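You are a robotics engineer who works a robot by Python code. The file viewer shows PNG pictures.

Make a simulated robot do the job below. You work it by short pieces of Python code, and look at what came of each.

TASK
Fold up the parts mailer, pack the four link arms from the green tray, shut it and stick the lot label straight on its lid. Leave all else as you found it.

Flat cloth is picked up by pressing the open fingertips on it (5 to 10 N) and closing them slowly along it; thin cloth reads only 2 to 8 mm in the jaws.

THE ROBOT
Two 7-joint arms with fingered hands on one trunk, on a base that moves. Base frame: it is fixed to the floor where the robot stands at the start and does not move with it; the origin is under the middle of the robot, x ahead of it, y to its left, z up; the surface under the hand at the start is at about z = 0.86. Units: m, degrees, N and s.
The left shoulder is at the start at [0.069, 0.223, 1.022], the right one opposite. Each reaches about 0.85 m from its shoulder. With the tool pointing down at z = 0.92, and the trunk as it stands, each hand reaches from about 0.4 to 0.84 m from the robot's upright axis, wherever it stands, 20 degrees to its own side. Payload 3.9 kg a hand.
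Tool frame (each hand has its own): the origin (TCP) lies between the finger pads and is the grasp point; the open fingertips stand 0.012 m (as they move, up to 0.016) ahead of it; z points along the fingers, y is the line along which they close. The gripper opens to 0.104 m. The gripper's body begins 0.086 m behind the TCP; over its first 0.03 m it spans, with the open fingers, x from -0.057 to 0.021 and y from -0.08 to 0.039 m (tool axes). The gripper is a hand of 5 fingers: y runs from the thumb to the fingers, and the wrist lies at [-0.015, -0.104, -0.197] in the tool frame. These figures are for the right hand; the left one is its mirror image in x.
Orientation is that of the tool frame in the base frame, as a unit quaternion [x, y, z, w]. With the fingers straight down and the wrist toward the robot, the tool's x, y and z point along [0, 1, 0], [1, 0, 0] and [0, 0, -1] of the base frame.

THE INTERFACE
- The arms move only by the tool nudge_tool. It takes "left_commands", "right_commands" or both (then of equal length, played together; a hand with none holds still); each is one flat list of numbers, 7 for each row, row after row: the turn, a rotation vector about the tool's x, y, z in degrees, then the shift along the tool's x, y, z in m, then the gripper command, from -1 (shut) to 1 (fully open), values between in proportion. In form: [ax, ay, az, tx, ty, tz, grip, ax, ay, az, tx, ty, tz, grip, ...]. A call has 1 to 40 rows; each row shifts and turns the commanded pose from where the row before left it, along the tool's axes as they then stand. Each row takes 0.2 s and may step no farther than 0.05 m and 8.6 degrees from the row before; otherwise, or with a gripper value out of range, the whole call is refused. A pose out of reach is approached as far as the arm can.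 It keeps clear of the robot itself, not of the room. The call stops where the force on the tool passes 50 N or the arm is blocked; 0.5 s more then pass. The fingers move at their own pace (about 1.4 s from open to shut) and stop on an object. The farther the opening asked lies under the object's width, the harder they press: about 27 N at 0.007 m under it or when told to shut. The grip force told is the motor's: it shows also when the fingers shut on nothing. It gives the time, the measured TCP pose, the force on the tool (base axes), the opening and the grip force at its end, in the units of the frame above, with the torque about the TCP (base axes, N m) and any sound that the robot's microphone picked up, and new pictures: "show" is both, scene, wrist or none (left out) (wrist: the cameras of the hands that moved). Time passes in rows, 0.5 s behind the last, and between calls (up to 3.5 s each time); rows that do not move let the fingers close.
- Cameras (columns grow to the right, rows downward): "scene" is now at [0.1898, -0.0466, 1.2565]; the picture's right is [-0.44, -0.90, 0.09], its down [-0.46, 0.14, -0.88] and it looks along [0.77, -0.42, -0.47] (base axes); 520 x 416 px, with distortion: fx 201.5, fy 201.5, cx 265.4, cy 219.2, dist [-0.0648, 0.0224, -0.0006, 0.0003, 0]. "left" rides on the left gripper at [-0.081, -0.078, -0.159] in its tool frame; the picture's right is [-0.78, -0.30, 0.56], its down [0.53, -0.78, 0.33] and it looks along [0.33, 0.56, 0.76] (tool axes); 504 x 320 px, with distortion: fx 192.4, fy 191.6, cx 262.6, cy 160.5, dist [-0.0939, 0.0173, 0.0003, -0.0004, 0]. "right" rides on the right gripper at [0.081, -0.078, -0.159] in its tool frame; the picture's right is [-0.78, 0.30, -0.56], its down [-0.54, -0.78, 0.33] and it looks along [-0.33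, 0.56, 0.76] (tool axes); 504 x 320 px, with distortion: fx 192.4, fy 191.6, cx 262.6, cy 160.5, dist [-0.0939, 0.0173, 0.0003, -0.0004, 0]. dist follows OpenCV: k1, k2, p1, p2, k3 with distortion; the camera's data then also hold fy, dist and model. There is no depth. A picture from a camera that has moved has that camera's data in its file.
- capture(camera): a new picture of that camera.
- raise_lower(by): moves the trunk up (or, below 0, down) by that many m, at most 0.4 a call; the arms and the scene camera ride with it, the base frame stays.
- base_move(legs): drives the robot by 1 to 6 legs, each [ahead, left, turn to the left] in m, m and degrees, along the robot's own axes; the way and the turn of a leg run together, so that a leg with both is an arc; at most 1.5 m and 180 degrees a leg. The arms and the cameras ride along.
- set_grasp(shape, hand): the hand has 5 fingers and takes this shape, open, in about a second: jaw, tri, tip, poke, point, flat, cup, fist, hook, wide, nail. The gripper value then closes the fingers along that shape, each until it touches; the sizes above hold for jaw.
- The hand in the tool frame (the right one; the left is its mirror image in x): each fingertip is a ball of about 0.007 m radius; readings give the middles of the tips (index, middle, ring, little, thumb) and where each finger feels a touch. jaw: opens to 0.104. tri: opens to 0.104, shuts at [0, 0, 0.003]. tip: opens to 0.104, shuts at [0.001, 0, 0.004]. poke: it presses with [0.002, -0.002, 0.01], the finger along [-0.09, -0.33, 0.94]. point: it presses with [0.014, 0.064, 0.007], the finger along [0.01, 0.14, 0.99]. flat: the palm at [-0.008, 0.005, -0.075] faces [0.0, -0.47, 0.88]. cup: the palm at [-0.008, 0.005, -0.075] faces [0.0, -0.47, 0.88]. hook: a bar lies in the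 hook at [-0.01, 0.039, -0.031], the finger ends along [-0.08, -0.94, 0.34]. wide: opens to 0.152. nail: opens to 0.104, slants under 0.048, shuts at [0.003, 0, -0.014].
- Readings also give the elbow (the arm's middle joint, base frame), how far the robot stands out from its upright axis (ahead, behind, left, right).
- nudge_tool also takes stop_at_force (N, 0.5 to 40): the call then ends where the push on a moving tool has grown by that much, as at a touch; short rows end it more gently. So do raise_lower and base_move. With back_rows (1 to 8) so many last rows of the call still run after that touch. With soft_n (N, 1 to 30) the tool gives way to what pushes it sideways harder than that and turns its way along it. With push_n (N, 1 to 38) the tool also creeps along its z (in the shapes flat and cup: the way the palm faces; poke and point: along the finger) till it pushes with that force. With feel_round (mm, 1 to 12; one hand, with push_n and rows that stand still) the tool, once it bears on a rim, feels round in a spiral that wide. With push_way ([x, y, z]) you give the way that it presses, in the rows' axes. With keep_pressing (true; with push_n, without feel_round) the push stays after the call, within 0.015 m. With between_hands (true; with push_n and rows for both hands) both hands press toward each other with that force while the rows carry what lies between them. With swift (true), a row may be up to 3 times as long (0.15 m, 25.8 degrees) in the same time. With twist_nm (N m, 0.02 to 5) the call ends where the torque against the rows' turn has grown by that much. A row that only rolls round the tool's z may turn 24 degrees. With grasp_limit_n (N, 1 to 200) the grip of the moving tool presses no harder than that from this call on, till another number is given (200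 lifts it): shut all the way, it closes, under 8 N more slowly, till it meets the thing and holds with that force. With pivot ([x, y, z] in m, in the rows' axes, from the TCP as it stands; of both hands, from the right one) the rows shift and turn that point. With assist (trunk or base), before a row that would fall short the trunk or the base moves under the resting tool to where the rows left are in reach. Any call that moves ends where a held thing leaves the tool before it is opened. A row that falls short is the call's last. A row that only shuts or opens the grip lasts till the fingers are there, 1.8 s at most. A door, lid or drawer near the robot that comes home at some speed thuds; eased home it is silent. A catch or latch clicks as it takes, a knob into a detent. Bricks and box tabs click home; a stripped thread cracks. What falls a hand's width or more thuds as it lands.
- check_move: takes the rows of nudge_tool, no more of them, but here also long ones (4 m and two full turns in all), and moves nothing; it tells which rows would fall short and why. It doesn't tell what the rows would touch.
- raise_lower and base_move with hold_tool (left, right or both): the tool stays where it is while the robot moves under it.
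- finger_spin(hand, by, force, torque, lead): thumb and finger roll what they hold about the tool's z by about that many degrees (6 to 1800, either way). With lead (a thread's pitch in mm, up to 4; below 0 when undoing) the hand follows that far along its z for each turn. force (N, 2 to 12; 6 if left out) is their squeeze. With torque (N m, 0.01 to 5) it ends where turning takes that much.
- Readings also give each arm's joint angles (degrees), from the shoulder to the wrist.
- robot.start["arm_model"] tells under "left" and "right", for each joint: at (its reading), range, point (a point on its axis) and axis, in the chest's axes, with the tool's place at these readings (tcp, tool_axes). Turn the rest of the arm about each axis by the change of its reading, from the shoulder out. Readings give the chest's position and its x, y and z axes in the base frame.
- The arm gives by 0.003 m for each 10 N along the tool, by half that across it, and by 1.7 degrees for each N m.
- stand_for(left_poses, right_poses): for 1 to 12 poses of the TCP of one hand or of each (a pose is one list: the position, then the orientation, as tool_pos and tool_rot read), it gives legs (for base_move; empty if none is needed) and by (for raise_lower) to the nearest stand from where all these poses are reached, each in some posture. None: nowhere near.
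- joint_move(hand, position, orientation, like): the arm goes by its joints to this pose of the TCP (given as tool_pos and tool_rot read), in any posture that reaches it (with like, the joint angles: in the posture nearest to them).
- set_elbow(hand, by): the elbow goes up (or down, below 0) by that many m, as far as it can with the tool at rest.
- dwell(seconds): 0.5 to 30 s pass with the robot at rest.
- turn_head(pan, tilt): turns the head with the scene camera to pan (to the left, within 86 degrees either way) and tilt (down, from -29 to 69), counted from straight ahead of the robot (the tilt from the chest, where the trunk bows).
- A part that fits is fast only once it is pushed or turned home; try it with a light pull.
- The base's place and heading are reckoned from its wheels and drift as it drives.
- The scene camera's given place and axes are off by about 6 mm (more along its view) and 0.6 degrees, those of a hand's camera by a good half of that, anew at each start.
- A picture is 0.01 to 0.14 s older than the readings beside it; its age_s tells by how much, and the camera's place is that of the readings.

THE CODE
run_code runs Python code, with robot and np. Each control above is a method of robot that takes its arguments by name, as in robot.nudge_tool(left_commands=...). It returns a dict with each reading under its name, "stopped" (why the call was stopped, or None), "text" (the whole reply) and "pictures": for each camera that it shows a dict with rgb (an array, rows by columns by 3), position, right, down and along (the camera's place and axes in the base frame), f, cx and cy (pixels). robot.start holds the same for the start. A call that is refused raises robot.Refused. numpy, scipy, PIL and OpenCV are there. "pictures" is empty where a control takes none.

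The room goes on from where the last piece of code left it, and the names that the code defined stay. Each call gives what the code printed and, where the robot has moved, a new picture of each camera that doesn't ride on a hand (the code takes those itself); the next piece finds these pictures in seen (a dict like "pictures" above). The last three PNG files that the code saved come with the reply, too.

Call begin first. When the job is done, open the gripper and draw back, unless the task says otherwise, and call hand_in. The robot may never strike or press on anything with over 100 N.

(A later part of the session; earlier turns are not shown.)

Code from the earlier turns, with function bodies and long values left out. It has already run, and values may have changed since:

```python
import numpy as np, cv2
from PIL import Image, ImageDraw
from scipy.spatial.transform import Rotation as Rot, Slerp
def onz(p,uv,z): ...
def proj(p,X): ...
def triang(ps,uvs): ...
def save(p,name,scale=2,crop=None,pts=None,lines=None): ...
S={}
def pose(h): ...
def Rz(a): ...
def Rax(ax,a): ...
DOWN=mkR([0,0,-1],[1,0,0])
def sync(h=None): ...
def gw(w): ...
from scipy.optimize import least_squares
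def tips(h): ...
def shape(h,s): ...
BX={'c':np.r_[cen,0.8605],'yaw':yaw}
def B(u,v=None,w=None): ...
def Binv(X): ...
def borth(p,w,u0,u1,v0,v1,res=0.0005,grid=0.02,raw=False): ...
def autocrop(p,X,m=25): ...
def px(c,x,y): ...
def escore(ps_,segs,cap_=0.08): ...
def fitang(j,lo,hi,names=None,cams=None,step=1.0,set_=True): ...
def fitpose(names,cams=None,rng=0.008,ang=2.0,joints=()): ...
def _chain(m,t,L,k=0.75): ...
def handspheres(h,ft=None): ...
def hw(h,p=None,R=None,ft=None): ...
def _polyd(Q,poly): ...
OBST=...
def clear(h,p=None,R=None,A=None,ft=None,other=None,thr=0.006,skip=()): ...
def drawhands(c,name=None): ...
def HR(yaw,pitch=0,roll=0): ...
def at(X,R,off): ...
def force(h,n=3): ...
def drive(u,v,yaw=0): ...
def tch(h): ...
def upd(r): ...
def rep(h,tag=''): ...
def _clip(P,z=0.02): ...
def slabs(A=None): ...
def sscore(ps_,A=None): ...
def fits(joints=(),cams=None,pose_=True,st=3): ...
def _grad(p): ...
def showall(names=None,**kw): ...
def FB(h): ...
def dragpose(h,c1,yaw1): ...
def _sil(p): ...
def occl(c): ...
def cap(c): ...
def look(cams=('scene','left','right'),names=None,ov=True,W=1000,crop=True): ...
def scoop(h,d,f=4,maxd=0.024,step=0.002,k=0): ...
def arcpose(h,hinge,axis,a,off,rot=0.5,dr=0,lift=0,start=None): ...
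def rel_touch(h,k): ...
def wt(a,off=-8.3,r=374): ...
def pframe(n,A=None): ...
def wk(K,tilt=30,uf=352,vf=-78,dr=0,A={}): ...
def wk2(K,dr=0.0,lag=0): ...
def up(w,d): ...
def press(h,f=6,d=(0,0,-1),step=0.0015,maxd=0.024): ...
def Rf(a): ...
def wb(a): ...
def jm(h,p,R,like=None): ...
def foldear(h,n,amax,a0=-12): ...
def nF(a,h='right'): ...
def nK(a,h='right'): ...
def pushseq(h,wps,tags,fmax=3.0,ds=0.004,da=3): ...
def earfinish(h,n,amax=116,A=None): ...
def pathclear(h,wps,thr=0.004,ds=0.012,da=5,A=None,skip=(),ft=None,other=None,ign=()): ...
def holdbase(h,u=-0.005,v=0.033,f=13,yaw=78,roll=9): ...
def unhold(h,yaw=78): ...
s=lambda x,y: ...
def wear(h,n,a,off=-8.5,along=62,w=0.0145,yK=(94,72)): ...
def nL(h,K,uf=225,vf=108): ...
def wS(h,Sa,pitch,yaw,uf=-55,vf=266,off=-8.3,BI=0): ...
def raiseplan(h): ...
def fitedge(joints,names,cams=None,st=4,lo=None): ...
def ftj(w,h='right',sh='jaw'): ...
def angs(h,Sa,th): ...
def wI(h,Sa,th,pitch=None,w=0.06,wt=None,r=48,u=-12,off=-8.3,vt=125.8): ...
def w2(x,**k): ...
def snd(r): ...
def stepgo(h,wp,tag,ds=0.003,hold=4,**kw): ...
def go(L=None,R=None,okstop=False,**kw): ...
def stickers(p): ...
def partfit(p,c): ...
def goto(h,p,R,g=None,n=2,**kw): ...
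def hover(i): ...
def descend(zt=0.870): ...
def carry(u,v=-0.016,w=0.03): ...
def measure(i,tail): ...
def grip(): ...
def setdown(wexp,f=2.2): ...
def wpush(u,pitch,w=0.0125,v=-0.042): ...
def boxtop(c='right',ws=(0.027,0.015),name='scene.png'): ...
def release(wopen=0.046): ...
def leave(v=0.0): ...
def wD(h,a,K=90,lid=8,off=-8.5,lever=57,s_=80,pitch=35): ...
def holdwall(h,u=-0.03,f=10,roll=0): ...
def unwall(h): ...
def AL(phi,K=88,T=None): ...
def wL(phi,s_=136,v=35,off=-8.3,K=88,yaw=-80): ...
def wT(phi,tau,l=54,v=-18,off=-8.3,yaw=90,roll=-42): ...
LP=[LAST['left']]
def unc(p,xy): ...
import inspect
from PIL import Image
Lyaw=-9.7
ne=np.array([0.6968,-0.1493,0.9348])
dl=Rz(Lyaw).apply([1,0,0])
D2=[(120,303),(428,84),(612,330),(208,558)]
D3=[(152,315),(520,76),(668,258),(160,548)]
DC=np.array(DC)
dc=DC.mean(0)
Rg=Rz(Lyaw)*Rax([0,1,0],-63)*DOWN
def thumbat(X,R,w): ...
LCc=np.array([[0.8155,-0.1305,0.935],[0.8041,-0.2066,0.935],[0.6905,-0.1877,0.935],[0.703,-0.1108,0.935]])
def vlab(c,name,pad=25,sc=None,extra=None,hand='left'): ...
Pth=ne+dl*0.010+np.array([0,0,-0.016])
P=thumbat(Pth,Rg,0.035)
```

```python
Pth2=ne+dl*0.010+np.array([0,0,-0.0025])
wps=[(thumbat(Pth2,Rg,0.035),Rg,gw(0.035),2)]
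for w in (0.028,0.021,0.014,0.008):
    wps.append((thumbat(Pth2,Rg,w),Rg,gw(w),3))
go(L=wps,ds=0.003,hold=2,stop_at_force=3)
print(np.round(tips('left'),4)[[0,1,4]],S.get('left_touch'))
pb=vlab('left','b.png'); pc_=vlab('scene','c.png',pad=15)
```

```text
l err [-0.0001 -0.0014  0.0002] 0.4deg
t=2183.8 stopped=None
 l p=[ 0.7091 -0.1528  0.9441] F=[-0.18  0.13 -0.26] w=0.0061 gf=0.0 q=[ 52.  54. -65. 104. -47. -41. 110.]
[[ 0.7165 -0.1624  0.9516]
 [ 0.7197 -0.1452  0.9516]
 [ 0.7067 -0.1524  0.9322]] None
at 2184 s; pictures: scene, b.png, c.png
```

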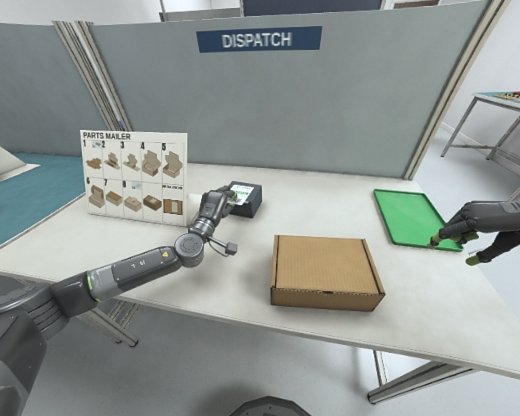

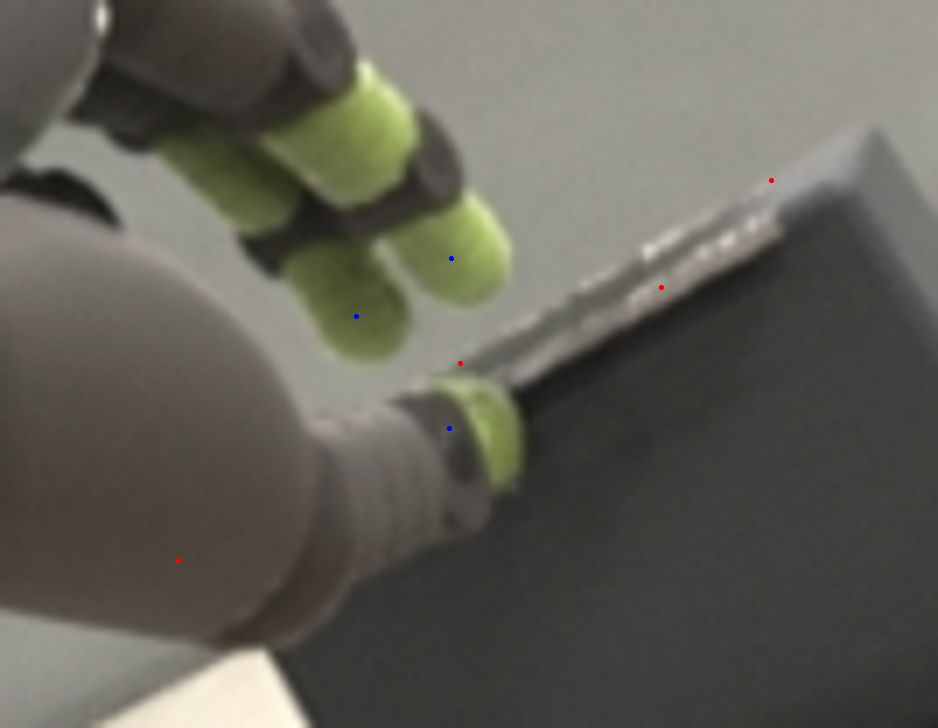

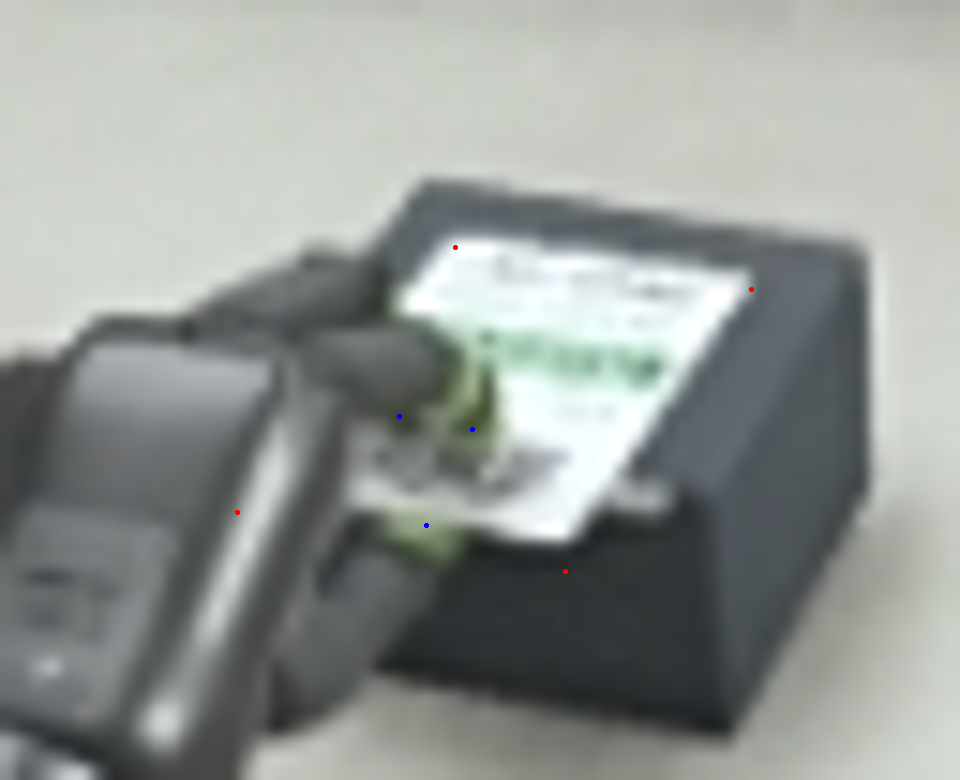

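```python
Pc=thumbat(Pth2+[0,0,0.001],Rg,0.0)
go(L=[(Pc,Rg,-1,5)],ds=0.003,hold=4,grasp_limit_n=10)
print(np.round(tips('left'),4)[[0,1,4]],S.get('left_touch'),S['left_gripper_width'],S['left_finger_force'])
pb=vlab('left','b.png'); pc_=vlab('scene','c.png',pad=15)
```

```text
l err [ 0.0009 -0.0002 -0.0011] 0.4deg
t=2186.3 stopped=None
 l p=[ 0.7083 -0.1513  0.9402] F=[ 0.76 -0.26  2.18] w=0.0000 gf=9.7 q=[ 53.  54. -66. 104. -48. -42. 111.]
  | left_touch: [[-0.0085, 0.0019, 0.0059], [0.007, 0.0028, 0.0089], -, -, [0.0006, -0.0046, -0.0082]]
[[ 0.7132 -0.161   0.9453]
 [ 0.7166 -0.1436  0.9439]
 [ 0.7087 -0.1508  0.9329]] [[-0.0085, 0.0019, 0.0059], [0.007, 0.0028, 0.0089], None, None, [0.0006, -0.0046, -0.0082]] 0.0 9.7
at 2186 s; pictures: scene, b.png, c.png
```

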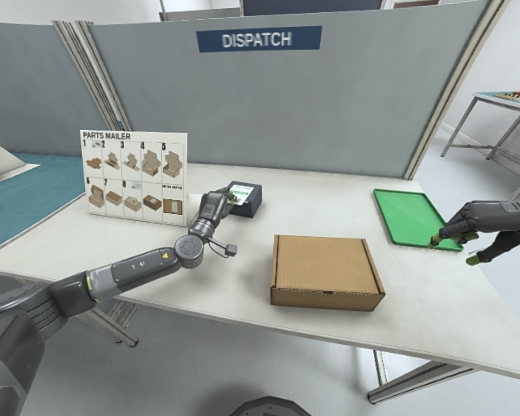

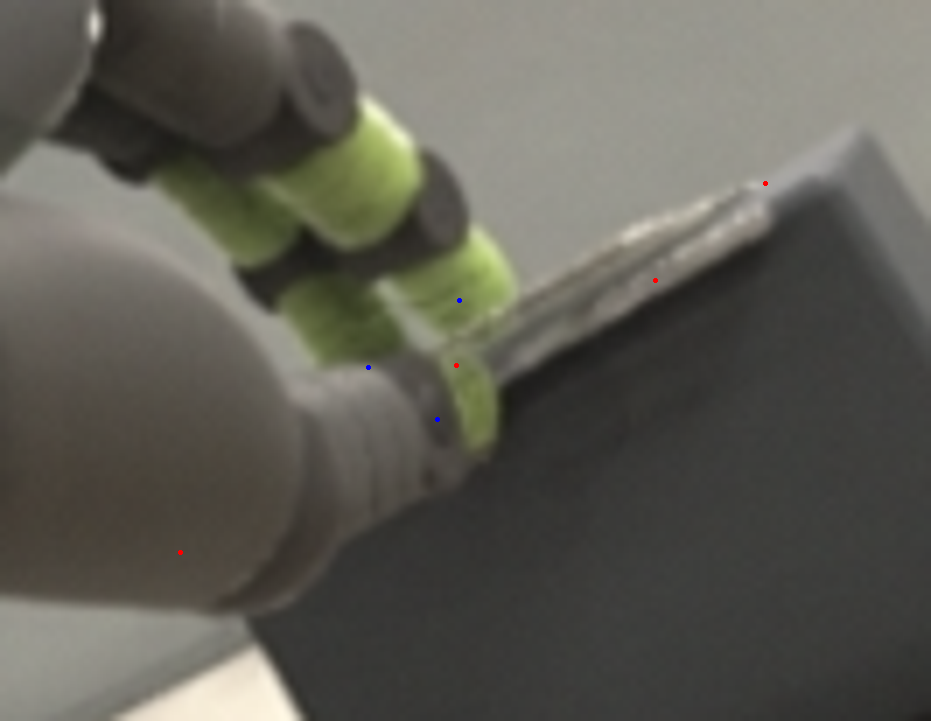

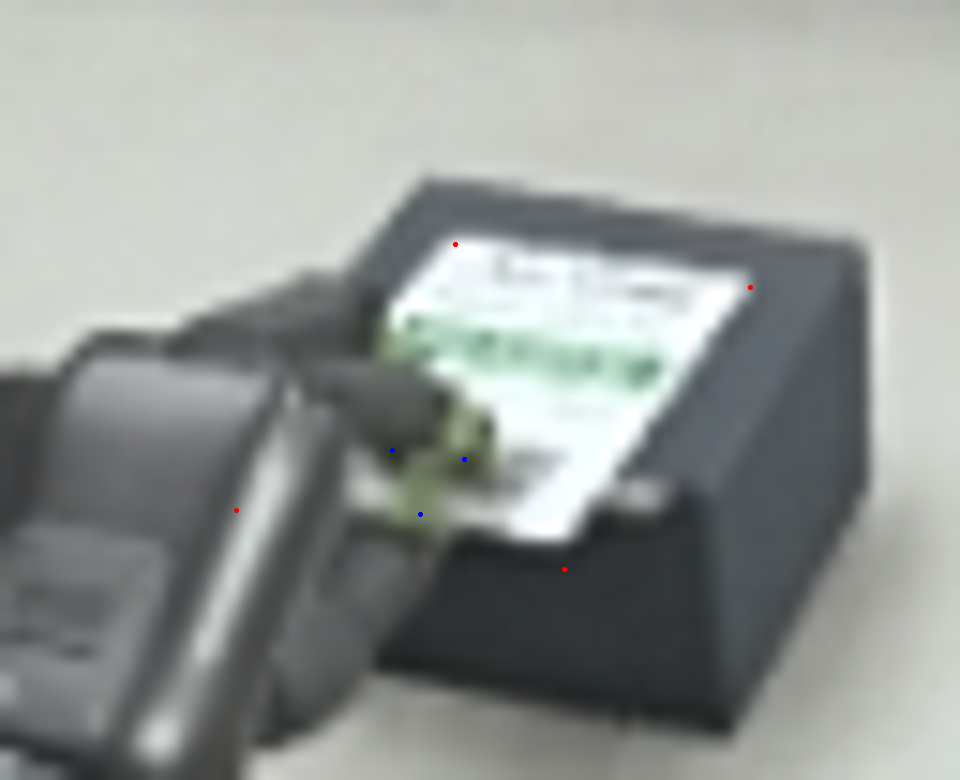

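```python
for dz in (0.004,0.008,0.014):
    go(L=[(Pc+[0,0,dz],Rg,-1)],ds=0.002,hold=3,stop_at_force=5,quiet=True)
    print(dz,S.get('stopped'),np.round(pose('left')[0],4),S.get('left_touch'),S.get('left_mean force'),S['left_finger_force'])
    if S.get('stopped'): break
pb=vlab('left','b.png'); pc_=vlab('scene','c.png',pad=15)
```

```text
0.004 None [ 0.7077 -0.151   0.9452] [[-0.0089, 0.0021, 0.0063], [0.0093, 0.0027, 0.0059], None, None, [0.0, -0.0035, -0.0057]] [1.03, -0.25, 1.27] 10.1
0.008 None [ 0.7088 -0.1516  0.9488] [[-0.0078, 0.0016, 0.0066], [0.0093, 0.0008, 0.0052], None, None, [0.0004, -0.0023, -0.0028]] [-0.02, -0.3, 0.61] 10.2
0.014 None [ 0.7082 -0.1514  0.9545] [[-0.0075, 0.0002, 0.0061], [0.0097, 0.0015, 0.0049], None, None, [0.0002, -0.0013, 0.0004]] [0.06, -0.28, 0.18] 9.9
at 2190 s; pictures: scene, b.png, c.png
```

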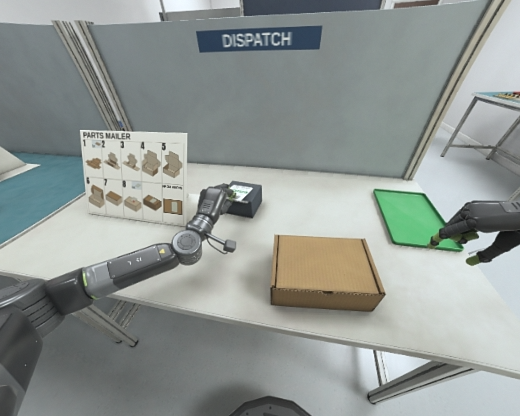

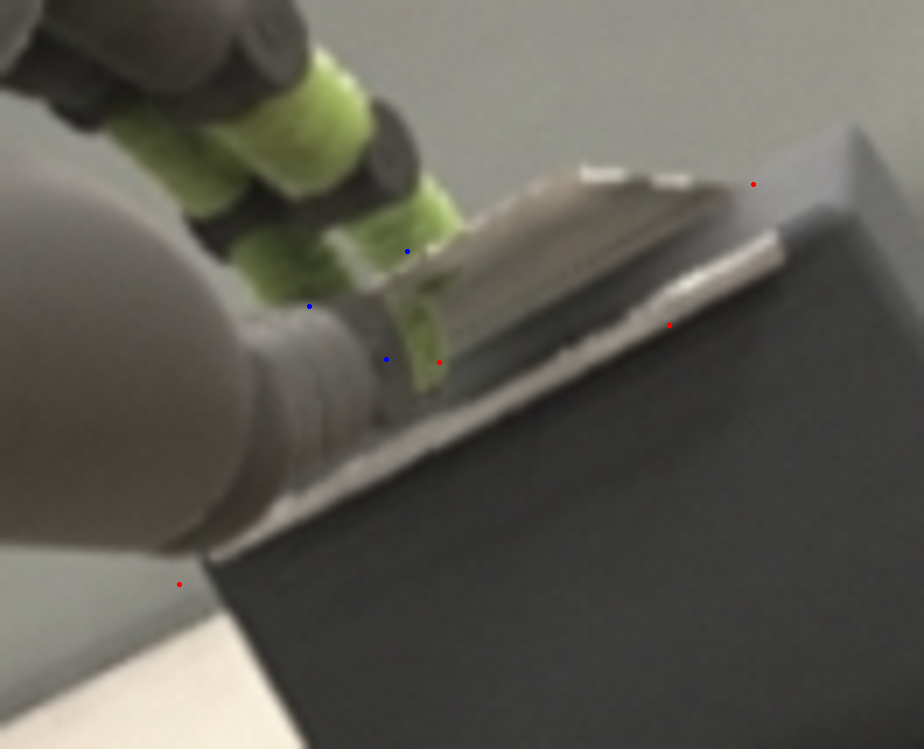

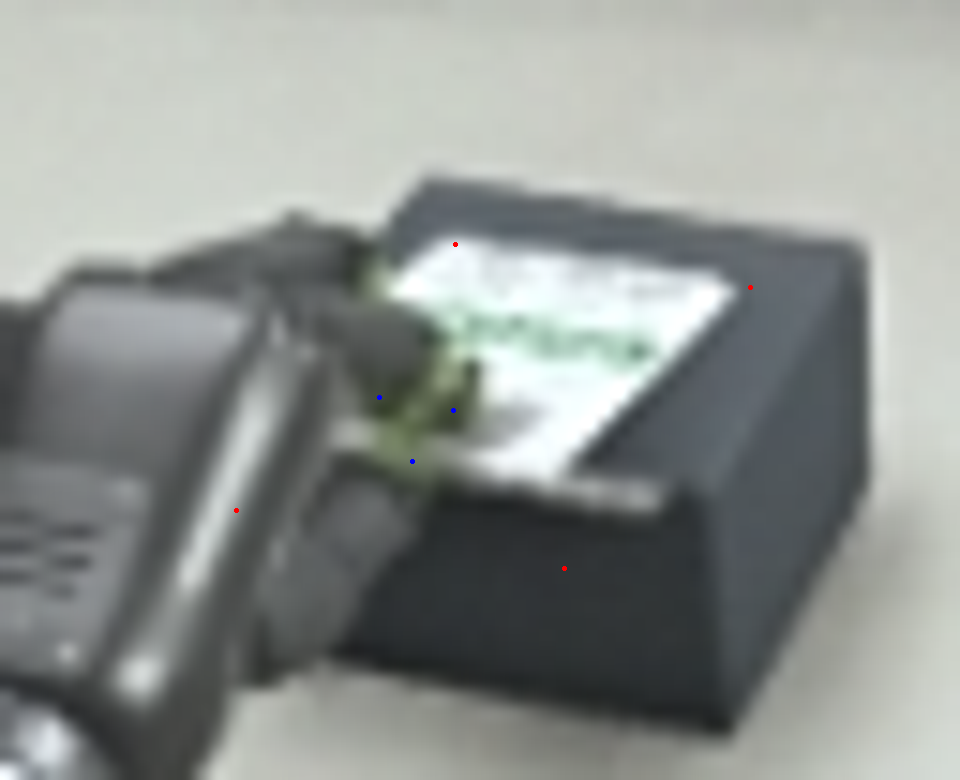

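```python
for dz,dx in ((0.03,0.002),(0.05,0.006),(0.085,0.006)):
    go(L=[(Pc+[0,0,dz]+dl*dx,Rg,-1)],ds=0.004,hold=3,stop_at_force=5,quiet=True)
    print(dz,S.get('stopped'),np.round(pose('left')[0],4),S.get('left_touch'),S.get('left_mean force'),S['left_finger_force'])
    if S.get('stopped'): break
pb=vlab('left','b.png',pad=45); pc_=vlab('scene','c.png',pad=15)
```

```text
0.03 None [ 0.7093 -0.1528  0.97  ] [[-0.0079, -0.0003, 0.0044], [0.009, 0.0018, 0.0035], None, None, [0.0001, 0.0008, 0.0026]] [0.19, 0.08, 0.08] 9.6
0.05 None [ 0.7129 -0.1532  0.9909] [[-0.0078, 0.0002, 0.0028], [0.01, 0.0018, 0.0041], None, None, [-0.0004, -0.0002, 0.0029]] [-0.06, 0.02, -0.09] 10.2
0.085 None [ 0.7133 -0.1522  1.0269] [[-0.0069, 0.0, 0.0035], [0.0094, 0.0003, 0.0022], None, None, [0.0, 0.0, 0.0028]] [0.06, -0.11, -0.17] 9.9
at 2197 s; pictures: scene, b.png, c.png
```

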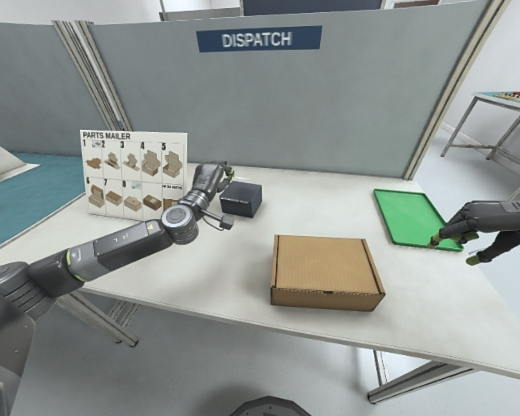

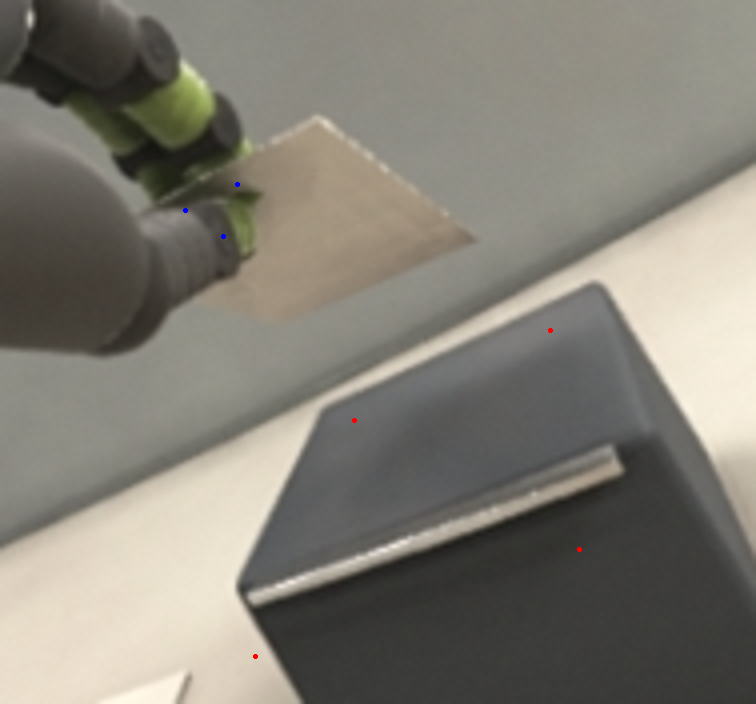

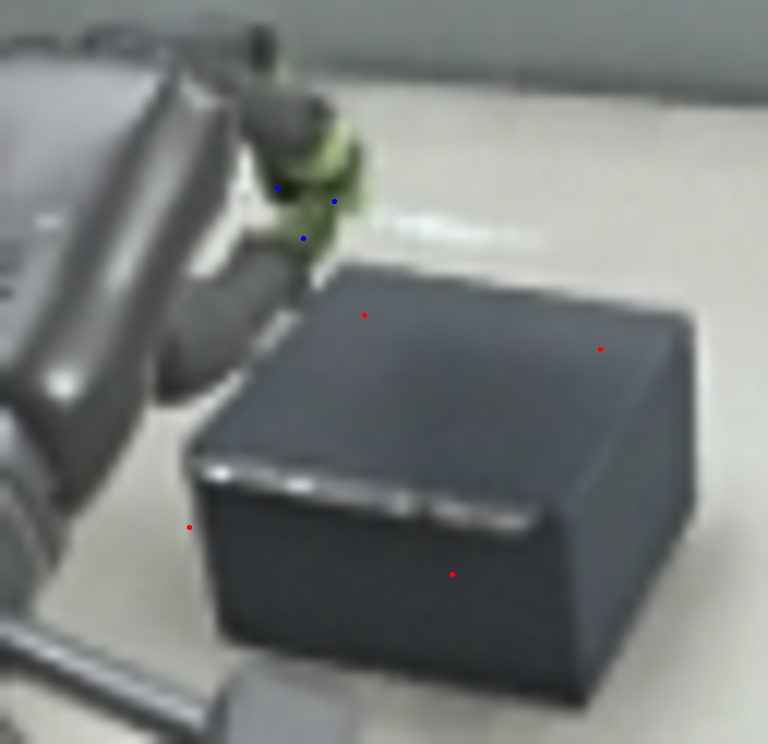

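```python
go(L=[(np.array([0.64,-0.17,1.07]),Rz(-8)*Rax([0,1,0],-68)*DOWN,-1)],ds=0.01,da=2,hold=2)
pL=cap('left'); pL['tool']=pose('left')
save(pL,'a.png',8,(235,130,345,220))
yawB=BX['yaw'] if isinstance(BX,dict) and 'yaw' in BX else None
print(BX)
RLl=Rz(2.8)*Rax([0,1,0],-68)*DOWN
PLl=B(-0.045,-0.019,0.103)
print(PLl)
def pq(p,R): return list(map(float,p))+list(map(float,R.as_quat()))
Rr_=HR(70,20)
print(Rr_.as_matrix().round(2))
r=robot.stand_for(left_poses=[pq(PLl,RLl),pq(PLl+[-0.06,0,0.03],RLl),pq(PLl+[0,0,0.08],RLl)],right_poses=[pq(B(0.04,-0.019,0.09),Rr_),pq(B(-0.04,0.01,0.09),Rr_),pq(B(0.0,-0.05,0.16),Rr_)])
print(r if not isinstance(r,dict) else r.get('text'))
print({k:S[k] for k in S if 'base' in k or 'stand' in k})
```

```text
l err [ 0.0009 -0.0015 -0.001 ] 0.2deg
t=2199.1 stopped=None
 l p=[ 0.6409 -0.1715  1.069 ] F=[-0.58  0.08 -0.03] w=0.0000 gf=9.6 q=[ 63.  61. -65. 127. -30. -55.  94.]
  | left_touch: [[-0.007, 0.0011, 0.0028], [0.0083, 0.0004, 0.0025], -, -, [0.0003, -0.0002, 0.0031]]
{'c': array([ 0.5014, -0.4268,  0.8605]), 'yaw': 2.8185029596021614}
[ 0.4573 -0.448   0.9635]
[[-0.96  0.28  0.1 ]
 [ 0.3   0.9   0.33]
 [-0.    0.34 -0.94]]
legs: []
by: 0.1
{'stands out': [0.586, 0.403, 0.573, 0.598]}
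at 2199 s; pictures: scene, a.png
```

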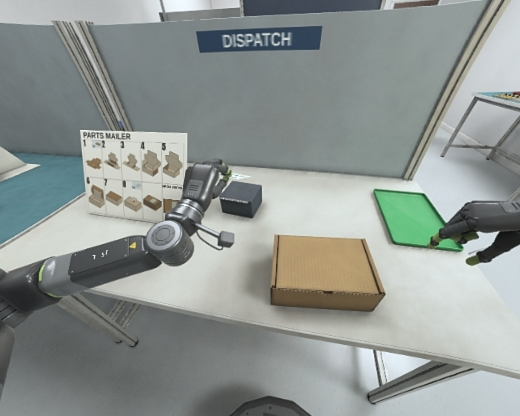

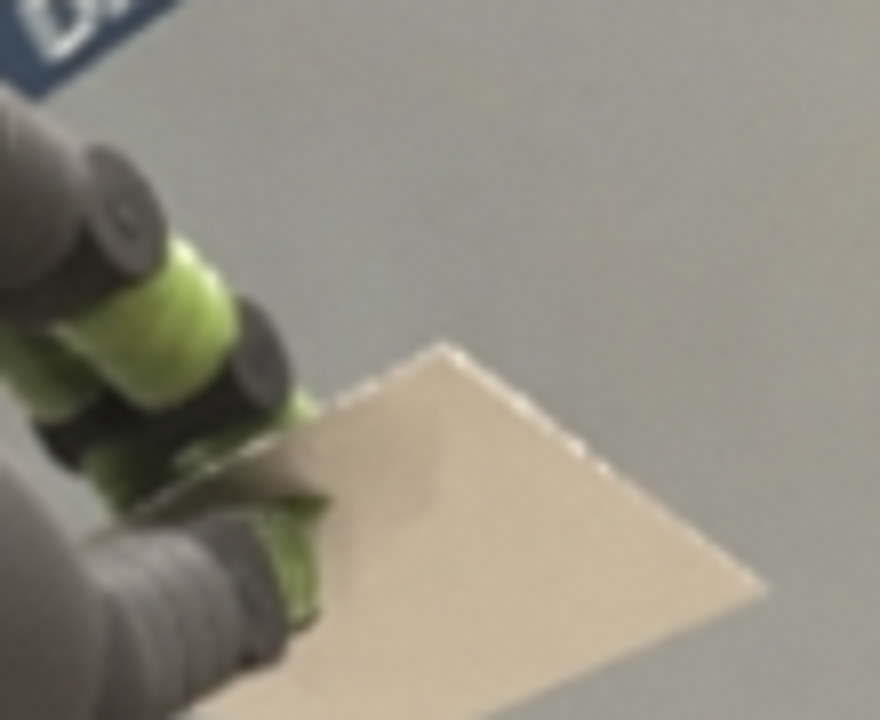

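```python
r=robot.turn_head(pan=-86,tilt=50); upd(r); save(r['pictures']['scene'],'a.png',1.5)
r=robot.turn_head(pan=86,tilt=50); upd(r); save(r['pictures']['scene'],'b.png',1.5)
r=robot.turn_head(pan=0,tilt=45); upd(r)
print(r['text'][-1500:])
```

```text
clock: 2206.2
left_tool_pos: [0.6411, -0.1717, 1.0689]
left_tool_rot: [0.627, 0.543, 0.366, 0.423]
left_contact_force: [0.0, 0.0, -1.5]
left_torque: [-0.01, 0.0, 0.0]
left_gripper_width: 0.0
left_finger_force: 10.6
left_shape: tri
left_fingertips: [[-0.0095, 0.0032, 0.0045], [0.0082, 0.0065, 0.0041], [0.0253, -0.0039, -0.0653], [0.0364, -0.0055, -0.0713], [-0.0006, -0.0049, 0.0029]]
left_touch: [[-0.0094, 0.0002, 0.0034], [0.0089, 0.0018, 0.0029], -, -, [-0.0017, 0.0003, 0.0031]]
left_joint angles: [62.6, 61.1, -65.2, 126.6, -29.7, -55.4, 94.0]
left_elbow: [0.2686, 0.1385, 1.026]
right_tool_pos: [0.4977, -0.6718, 1.0077]
right_tool_rot: [0.148, 0.985, 0.088, 0.011]
right_contact_force: [0.1, -0.1, 0.4]
right_torque: [0.03, 0.01, 0.0]
right_gripper_width: 0.0639
right_finger_force: 0.0
right_shape: tip
right_fingertips: [[-0.0013, 0.0368, 0.0046], [-0.0089, -0.0037, -0.0466], [-0.0252, -0.0086, -0.0563], [-0.0357, -0.0078, -0.0624], [0.0, -0.0376, 0.0031]]
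right_joint angles: [86.2, 72.5, -64.9, 96.3, 125.6, -76.3, -51.2]
right_elbow: [0.1913, -0.8896, 1.0978]
trunk travel left (down, up): [-0.229, 0.162]
robot x, y, heading: [0.0657, -0.3596, -2.3]
stands out: [0.586, 0.403, 0.572, 0.598]
chest position: [0.0604, -0.3569, 1.1142]
chest axes: [[0.9946, -0.0405, -0.0958], [0.0407, 0.9992, 0.0005], [0.0957, -0.0044, 0.9954]]
head pan, tilt: [0.0, 45.1]
at 2206 s; pictures: scene, a.png, b.png
```

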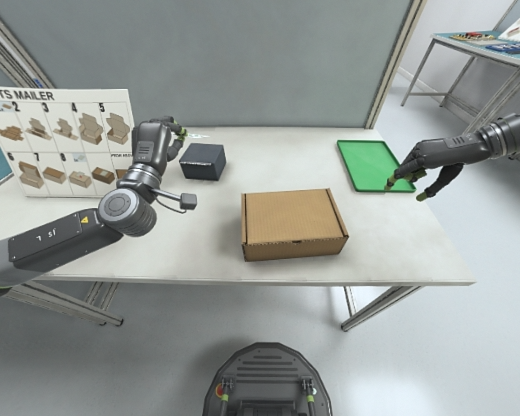

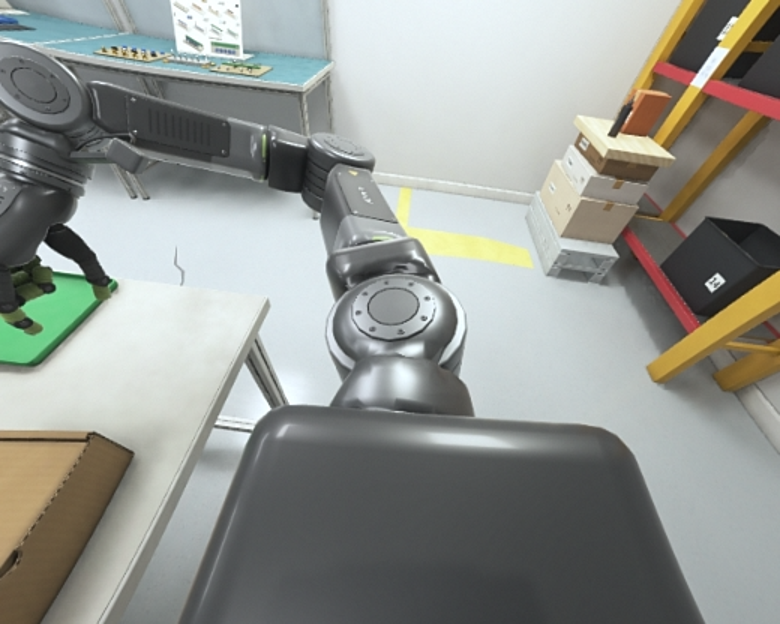

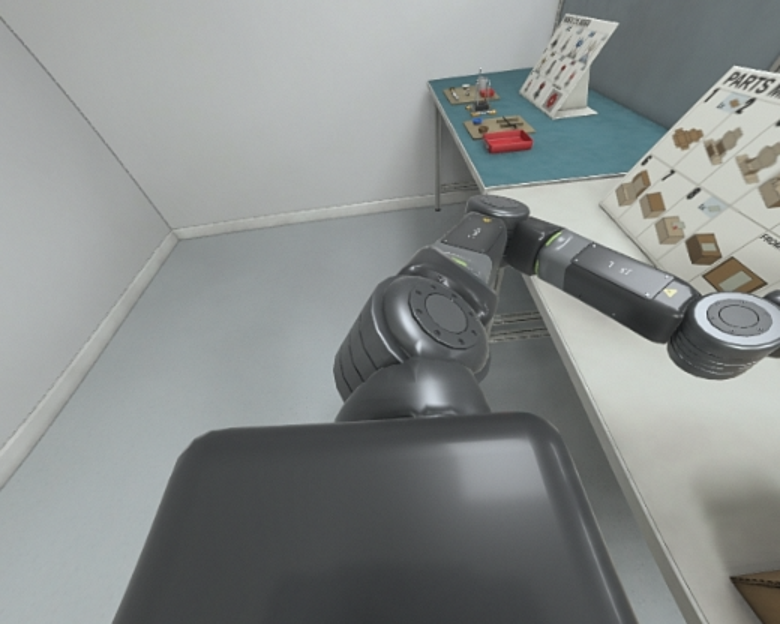

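```python
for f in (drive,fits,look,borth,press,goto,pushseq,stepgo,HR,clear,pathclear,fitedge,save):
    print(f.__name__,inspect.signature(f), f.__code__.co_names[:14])
save(pL,'a.png',8,(245,160,345,250))
```

```text
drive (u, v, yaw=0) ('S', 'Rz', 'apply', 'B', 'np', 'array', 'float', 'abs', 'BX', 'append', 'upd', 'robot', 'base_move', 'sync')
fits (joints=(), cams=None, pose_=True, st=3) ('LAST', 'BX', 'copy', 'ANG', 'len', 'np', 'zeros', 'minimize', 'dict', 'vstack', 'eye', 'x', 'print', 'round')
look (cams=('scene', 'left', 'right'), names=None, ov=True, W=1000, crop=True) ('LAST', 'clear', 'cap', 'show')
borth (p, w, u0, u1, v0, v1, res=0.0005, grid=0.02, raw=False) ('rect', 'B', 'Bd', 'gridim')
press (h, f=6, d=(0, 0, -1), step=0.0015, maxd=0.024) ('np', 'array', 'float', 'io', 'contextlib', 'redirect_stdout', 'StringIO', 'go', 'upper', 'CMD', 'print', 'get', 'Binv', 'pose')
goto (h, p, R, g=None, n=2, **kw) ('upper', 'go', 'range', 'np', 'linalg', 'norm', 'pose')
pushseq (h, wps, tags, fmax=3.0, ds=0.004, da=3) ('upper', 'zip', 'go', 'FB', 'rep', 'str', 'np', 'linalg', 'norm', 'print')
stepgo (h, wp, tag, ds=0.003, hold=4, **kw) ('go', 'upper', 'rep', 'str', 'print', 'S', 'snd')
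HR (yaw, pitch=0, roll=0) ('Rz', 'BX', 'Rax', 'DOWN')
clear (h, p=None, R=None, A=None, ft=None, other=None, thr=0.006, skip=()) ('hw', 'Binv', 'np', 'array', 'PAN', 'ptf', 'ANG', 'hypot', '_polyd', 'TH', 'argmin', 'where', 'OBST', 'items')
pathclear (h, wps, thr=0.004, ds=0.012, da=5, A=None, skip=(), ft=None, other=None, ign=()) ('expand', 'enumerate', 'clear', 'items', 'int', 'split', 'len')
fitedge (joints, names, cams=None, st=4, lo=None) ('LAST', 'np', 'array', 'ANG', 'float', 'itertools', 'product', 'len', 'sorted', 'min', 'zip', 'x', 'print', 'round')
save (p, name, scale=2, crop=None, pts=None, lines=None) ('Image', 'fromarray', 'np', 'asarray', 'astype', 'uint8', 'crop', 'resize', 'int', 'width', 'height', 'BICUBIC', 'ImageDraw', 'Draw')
at 2206 s; pictures: a.png
```

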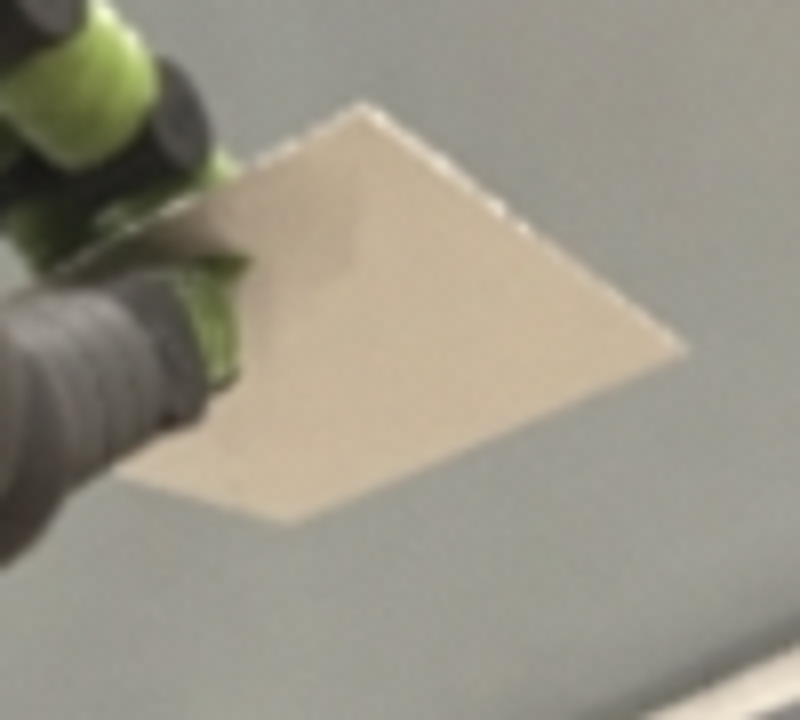

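```python
LW,LLn=0.0765,0.1145
def labc(x):
    # label corners in tool frame: far-left, far-right, near-right, near-left
    Rl_=Rot.from_rotvec(x[3:6])
    return np.array(x[:3])+Rl_.apply([[LW/2,0,LLn],[-LW/2,0,LLn],[-LW/2,0,0],[LW/2,0,0]])
def fitlab(p,cr,sc,cs,edges):
    tp,tR=p['tool']
    U=lambda xy:np.array([xy[0]/sc+cr[0]-.5,xy[1]/sc+cr[1]-.5])
    def f(x):
        Cc=labc(x); uv=proj(p,tp+tR.apply(Cc)); r=[]
        for k,xy in cs.items(): r+=list(uv[k]-U(xy))
        for (i,j),xy in edges:
            ln=proj(p,tp+tR.apply(Cc[i]+np.linspace(0,1,200)[:,None]*(Cc[j]-Cc[i])))
            q=U(xy); k=min(198,np.argmin(np.linalg.norm(ln-q,axis=1))); t=ln[k+1]-ln[k]; t/=np.linalg.norm(t)
            r.append(t[0]*(q-ln[k])[1]-t[1]*(q-ln[k])[0])
        n=Rot.from_rotvec(x[3:6]).apply([0,1,0]); r.append(n@(np.array([0,0.0005,0.003])-x[:3])*500)
        return r
    s=least_squares(f,[0,0,-0.008,0,0,0],x_scale=[.001]*3+[.01]*3)
    print(np.round(s.x[:3]*1000,1),np.round(np.degrees(s.x[3:]),2),np.round(s.fun,2)); return s.x
XL=fitlab(pL,(245,160),8,{2:(363,98),1:(692,350),0:(290,528)},[((2,3),(130,228)),((2,3),(250,165)),((0,3),(115,473))])
r=robot.base_move(legs=[[-0.125,-0.165,3]]); upd(r); sync()
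print(r['stopped'],S['robot x, y, heading'],S.get('left_touch'))
```

```text
[  0.8   1.8 -16.4] [4.04 1.01 3.05] [ 0.18  0.23 -0.19  0.07  0.26 -0.18 -0.08 -0.31  0.21  0.07]
None [-0.066, -0.5137, 0.2] [[-0.0092, -0.0006, 0.0042], [0.0092, 0.0011, 0.0028], None, None, [-0.0015, 0.0002, 0.0032]]
at 2208 s; pictures: scene
```

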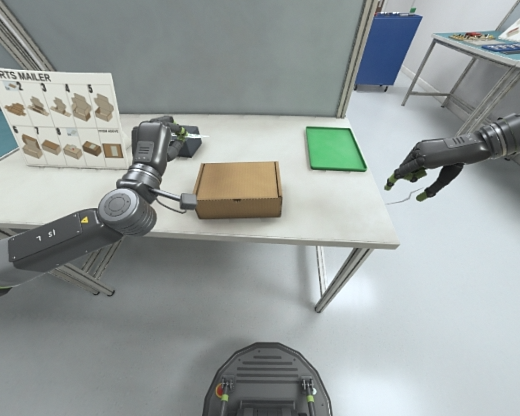

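```python
shape('right','poke')
Rr_=HR(70,15)
wps=[(B(-0.02,-0.25,0.20),Rr_),(B(0.05,-0.10,0.17),Rr_)]
pcx=pathclear('right',wps,25); print(pcx)
assert all(v[0]>10 for v in pcx.values())
go(R=wps)
look(('scene','right'),ov=False); 
fits((),cams=('right',),pose_=True); bR=dict(c=BX['c'].copy(),yaw=BX['yaw'])
fits((),cams=('scene',),pose_=True); bS=dict(c=BX['c'].copy(),yaw=BX['yaw'])
fits((),pose_=True)
print(bR,bS,BX)
showall()
```

```text
{'base': (159, 'index3', '29/30'), 'F': (136, 'thumb2', '26/30'), 'K': (81, 'index3', '29/30'), 'lid': (77, 'index3', '29/30'), 'T': (135, 'thumb2', '27/30'), 'FL': (232, 'index3', '29/30'), 'KL': (217, 'index3', '29/30'), 'SL': (218, 'index3', '29/30'), 'BL': (211, 'index3', '29/30'), 'IL': (211, 'index3', '29/30'), 'DL': (207, 'index3', '29/30'), 'FR': (108, 'index3', '25/30'), 'KR': (83, 'index3', '29/30'), 'SR': (82, 'index3', '28/30'), 'BR': (80, 'index3', '29/30'), 'IR': (80, 'index3', '29/30'), 'DR': (78, 'index3', '29/30'), 'table': (143, 'index3', '0/30'), 'disp': (334, 'middle1', '29/30'), 'tray': (201, 'index3', '23/30'), 'wall': (495, 'little1', '29/30'), 'card': (500, 'middle1', '29/30'), 'card2': (496, 'middle1', '29/30'), 'hand': (171, 'middle1/index3', '29/30')}
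 r err [ 0.0034  0.0003 -0.0004] 0.3deg
t=2213.5 stopped=None
 r p=[ 0.5596 -0.5239  1.0301] F=[ 0.1 -0.3 -0.1] w=0.0003 gf=0.1 q=[ 95.  22. -72.  62. 111. -63. -38.]
  | left_touch: [[-0.0085, -0.0003, 0.0029], [0.0092, 0.0004, 0.0025], -, -, [-0.0015, -0.0001, 0.0029]]
 sfit [ 0.503  -0.423   0.8605] 2.61 moved (array([1.8, 3.6]), np.float64(-0.21)) {}
 sfit [ 0.5061 -0.4231  0.8605] 2.46 moved (array([ 3.1, -0.2]), np.float64(-0.15)) {}
 sfit [ 0.5033 -0.4231  0.8605] 2.43 moved (array([-2.9,  0.1]), np.float64(-0.04)) {}
{'c': array([ 0.503 , -0.423 ,  0.8605]), 'yaw': 2.609862886690518} {'c': array([ 0.5061, -0.4231,  0.8605]), 'yaw': 2.4638272439005213} {'c': array([ 0.5033, -0.4231,  0.8605]), 'yaw': 2.425526953494464}
at 2214 s; pictures: scene, scene.png, right.png
```

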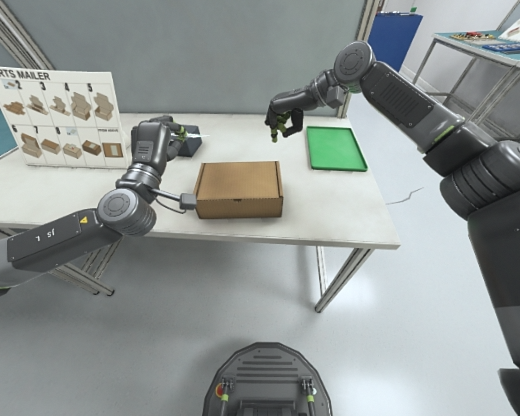

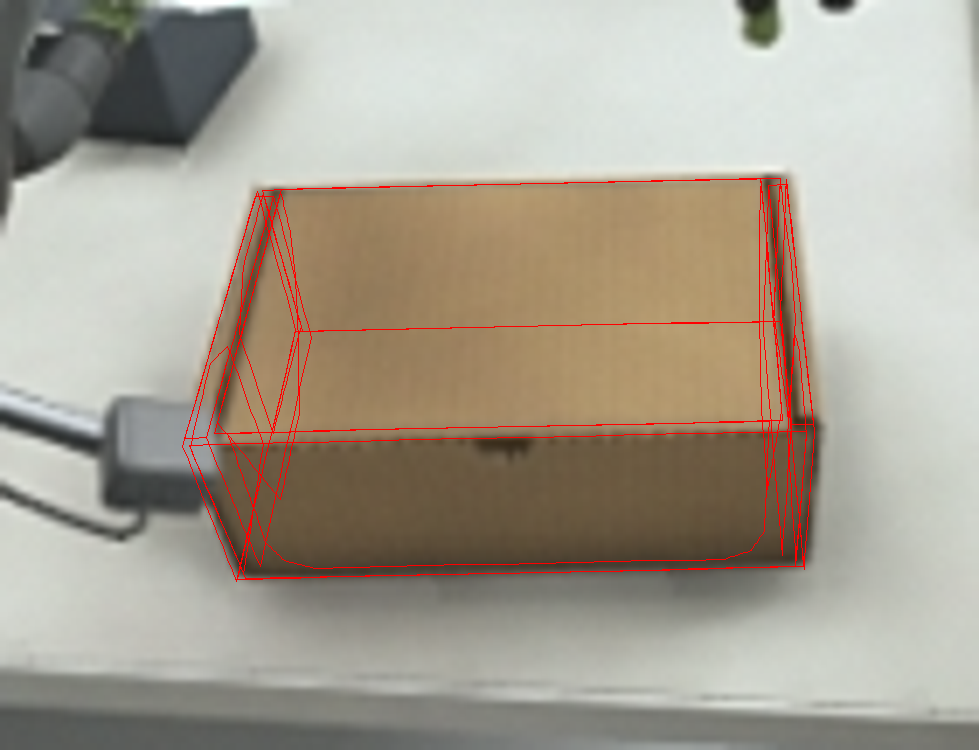

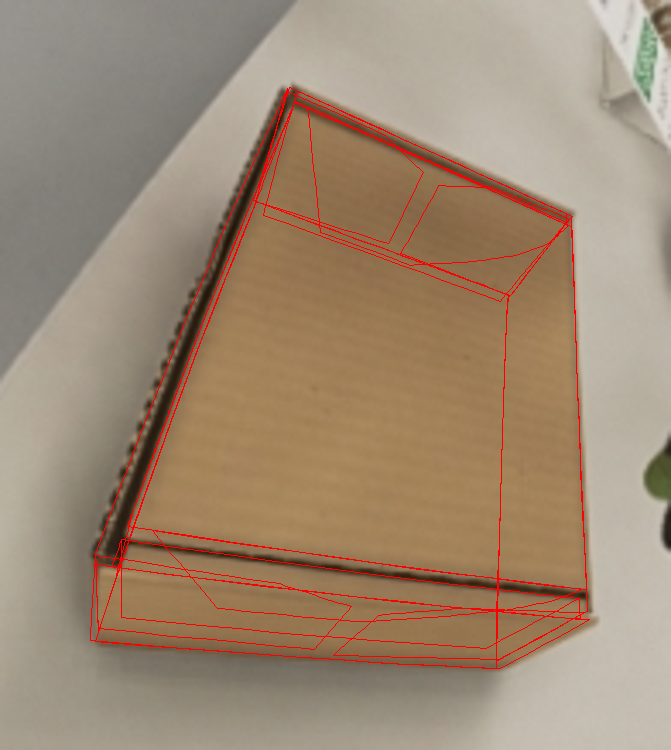

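```python
BX['yaw']=2.5
WL_=0.0835
def labpose(uf,v,h,tilt,dyaw=0,roll=0,XL_=None):
    x=XL if XL_ is None else XL_
    Rlab=Rz(BX['yaw']+dyaw)*Rax([0,1,0],-(90-tilt))*DOWN*Rax([0,0,1],roll)
    pn=B(uf,v,WL_+h)-Rlab.apply([0,0,LLn])
    Rt=Rlab*Rot.from_rotvec(x[3:6]).inv()
    return pn-Rt.apply(x[:3]),Rt
w1=labpose(0.057,-0.019,0.07,22); w2=labpose(0.057,-0.019,0.02,22)
wps=[(w1[0],w1[1],-1),(w2[0],w2[1],-1)]
pcx=pathclear('left',wps,40); print(pcx, w2[0])
assert all(v[0]>10 for v in pcx.values())
go(L=wps[:1],ds=0.012,da=2)
goto('left',w2[0],w2[1],g=-1,ds=0.008)
print(S['left_elbow'],S['left_joint angles'])
def labw():
    tp,tR=pose('left'); return tp+tR.apply(labc(XL))
def vl(c,name,pad=20,lid=True,X=None):
    p=cap(c); p['tool']=pose('left')
    X=labw() if X is None else X
    Lq=np.array([B(0.077,0.105,WL_),B(0.077,-0.105,WL_),B(-0.074,-0.105,WL_),B(-0.074,0.105,WL_)])
    Tq=np.array([B(0.057,0.019,WL_),B(0.057,-0.057,WL_),B(-0.057,-0.057,WL_),B(-0.057,0.019,WL_)])
    uv=proj(p,np.vstack([X,Tq,Lq] if lid else [X,Tq]))
    Hh,Ww=p['rgb'].shape[:2]
    cr=(max(0,int(uv[:,0].min()-pad)),max(0,int(uv[:,1].min()-pad)),min(Ww,int(uv[:,0].max()+pad)),min(Hh,int(uv[:,1].max()+pad)))
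    sc=max(1,int(min(1000/(cr[2]-cr[0]),900/(cr[3]-cr[1]))))
    p['cr']=cr;p['sc']=sc
    im=Image.fromarray(p['rgb'][cr[1]:cr[3],cr[0]:cr[2]]).resize(((cr[2]-cr[0])*sc,(cr[3]-cr[1])*sc),Image.BICUBIC)
    d=ImageDraw.Draw(im)
    for i,(a,b) in enumerate(uv):
        x=(a+.5-cr[0])*sc; y=(b+.5-cr[1])*sc
        d.ellipse([x-2,y-2,x+2,y+2],fill=[(255,0,0),(0,0,255),(0,200,0)][i//4])
    im.save(name); return p
vR=vl('right','a.png',pad=8); vS=vl('scene','b.png',pad=8); vLf=vl('left','c.png',pad=5)
```

```text
{'base': (118, 'thumb2', '17/18'), 'F': (39, 'thumb1', '17/18'), 'K': (112, 'thumb3', '17/18'), 'lid': (37, 'thumb2', '17/18'), 'T': (39, 'thumb2', '17/18'), 'FL': (104, 'wrist', '2/18'), 'KL': (118, 'thumb3', '0/18'), 'SL': (104, 'wrist', '2/18'), 'BL': (106, 'thumb2', '1/18'), 'IL': (106, 'thumb2', '1/18'), 'DL': (104, 'thumb2', '1/18'), 'FR': (91, 'thumb1', '17/18'), 'KR': (113, 'index3', '17/18'), 'SR': (93, 'thumb1', '17/18'), 'BR': (87, 'thumb1', '17/18'), 'IR': (87, 'thumb1', '17/18'), 'DR': (84, 'thumb1', '17/18'), 'table': (121, 'thumb2', '17/18'), 'disp': (251, 'middle3', '0/18'), 'tray': (281, 'index3', '17/18'), 'wall': (592, 'middle3', '0/18'), 'card': (344, 'little1', '0/18'), 'card2': (329, 'middle3', '0/18'), 'hand': (70, 'index3/index2', '12/18')} [ 0.4701 -0.4448  1.0002]
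 l err [-0.0012 -0.0009 -0.0001] 0.3deg
t=2216.6 stopped=None
 l p=[ 0.4689 -0.4457  1.0501] F=[ 0.6  0.2 -0.1] w=0.0000 gf=9.8 q=[ 60.  28. -74. 124. -46. -86.  79.]
  | left_touch: [[-0.0095, -0.0002, 0.0029], [0.0091, 0.0012, 0.0026], -, -, [-0.001, -0.0003, 0.003]]
[0.2012, -0.1451, 0.921] [55.2, 29.1, -77.0, 120.4, -52.7, -84.3, 85.2]
at 2219 s; pictures: scene, a.png, b.png, c.png
```

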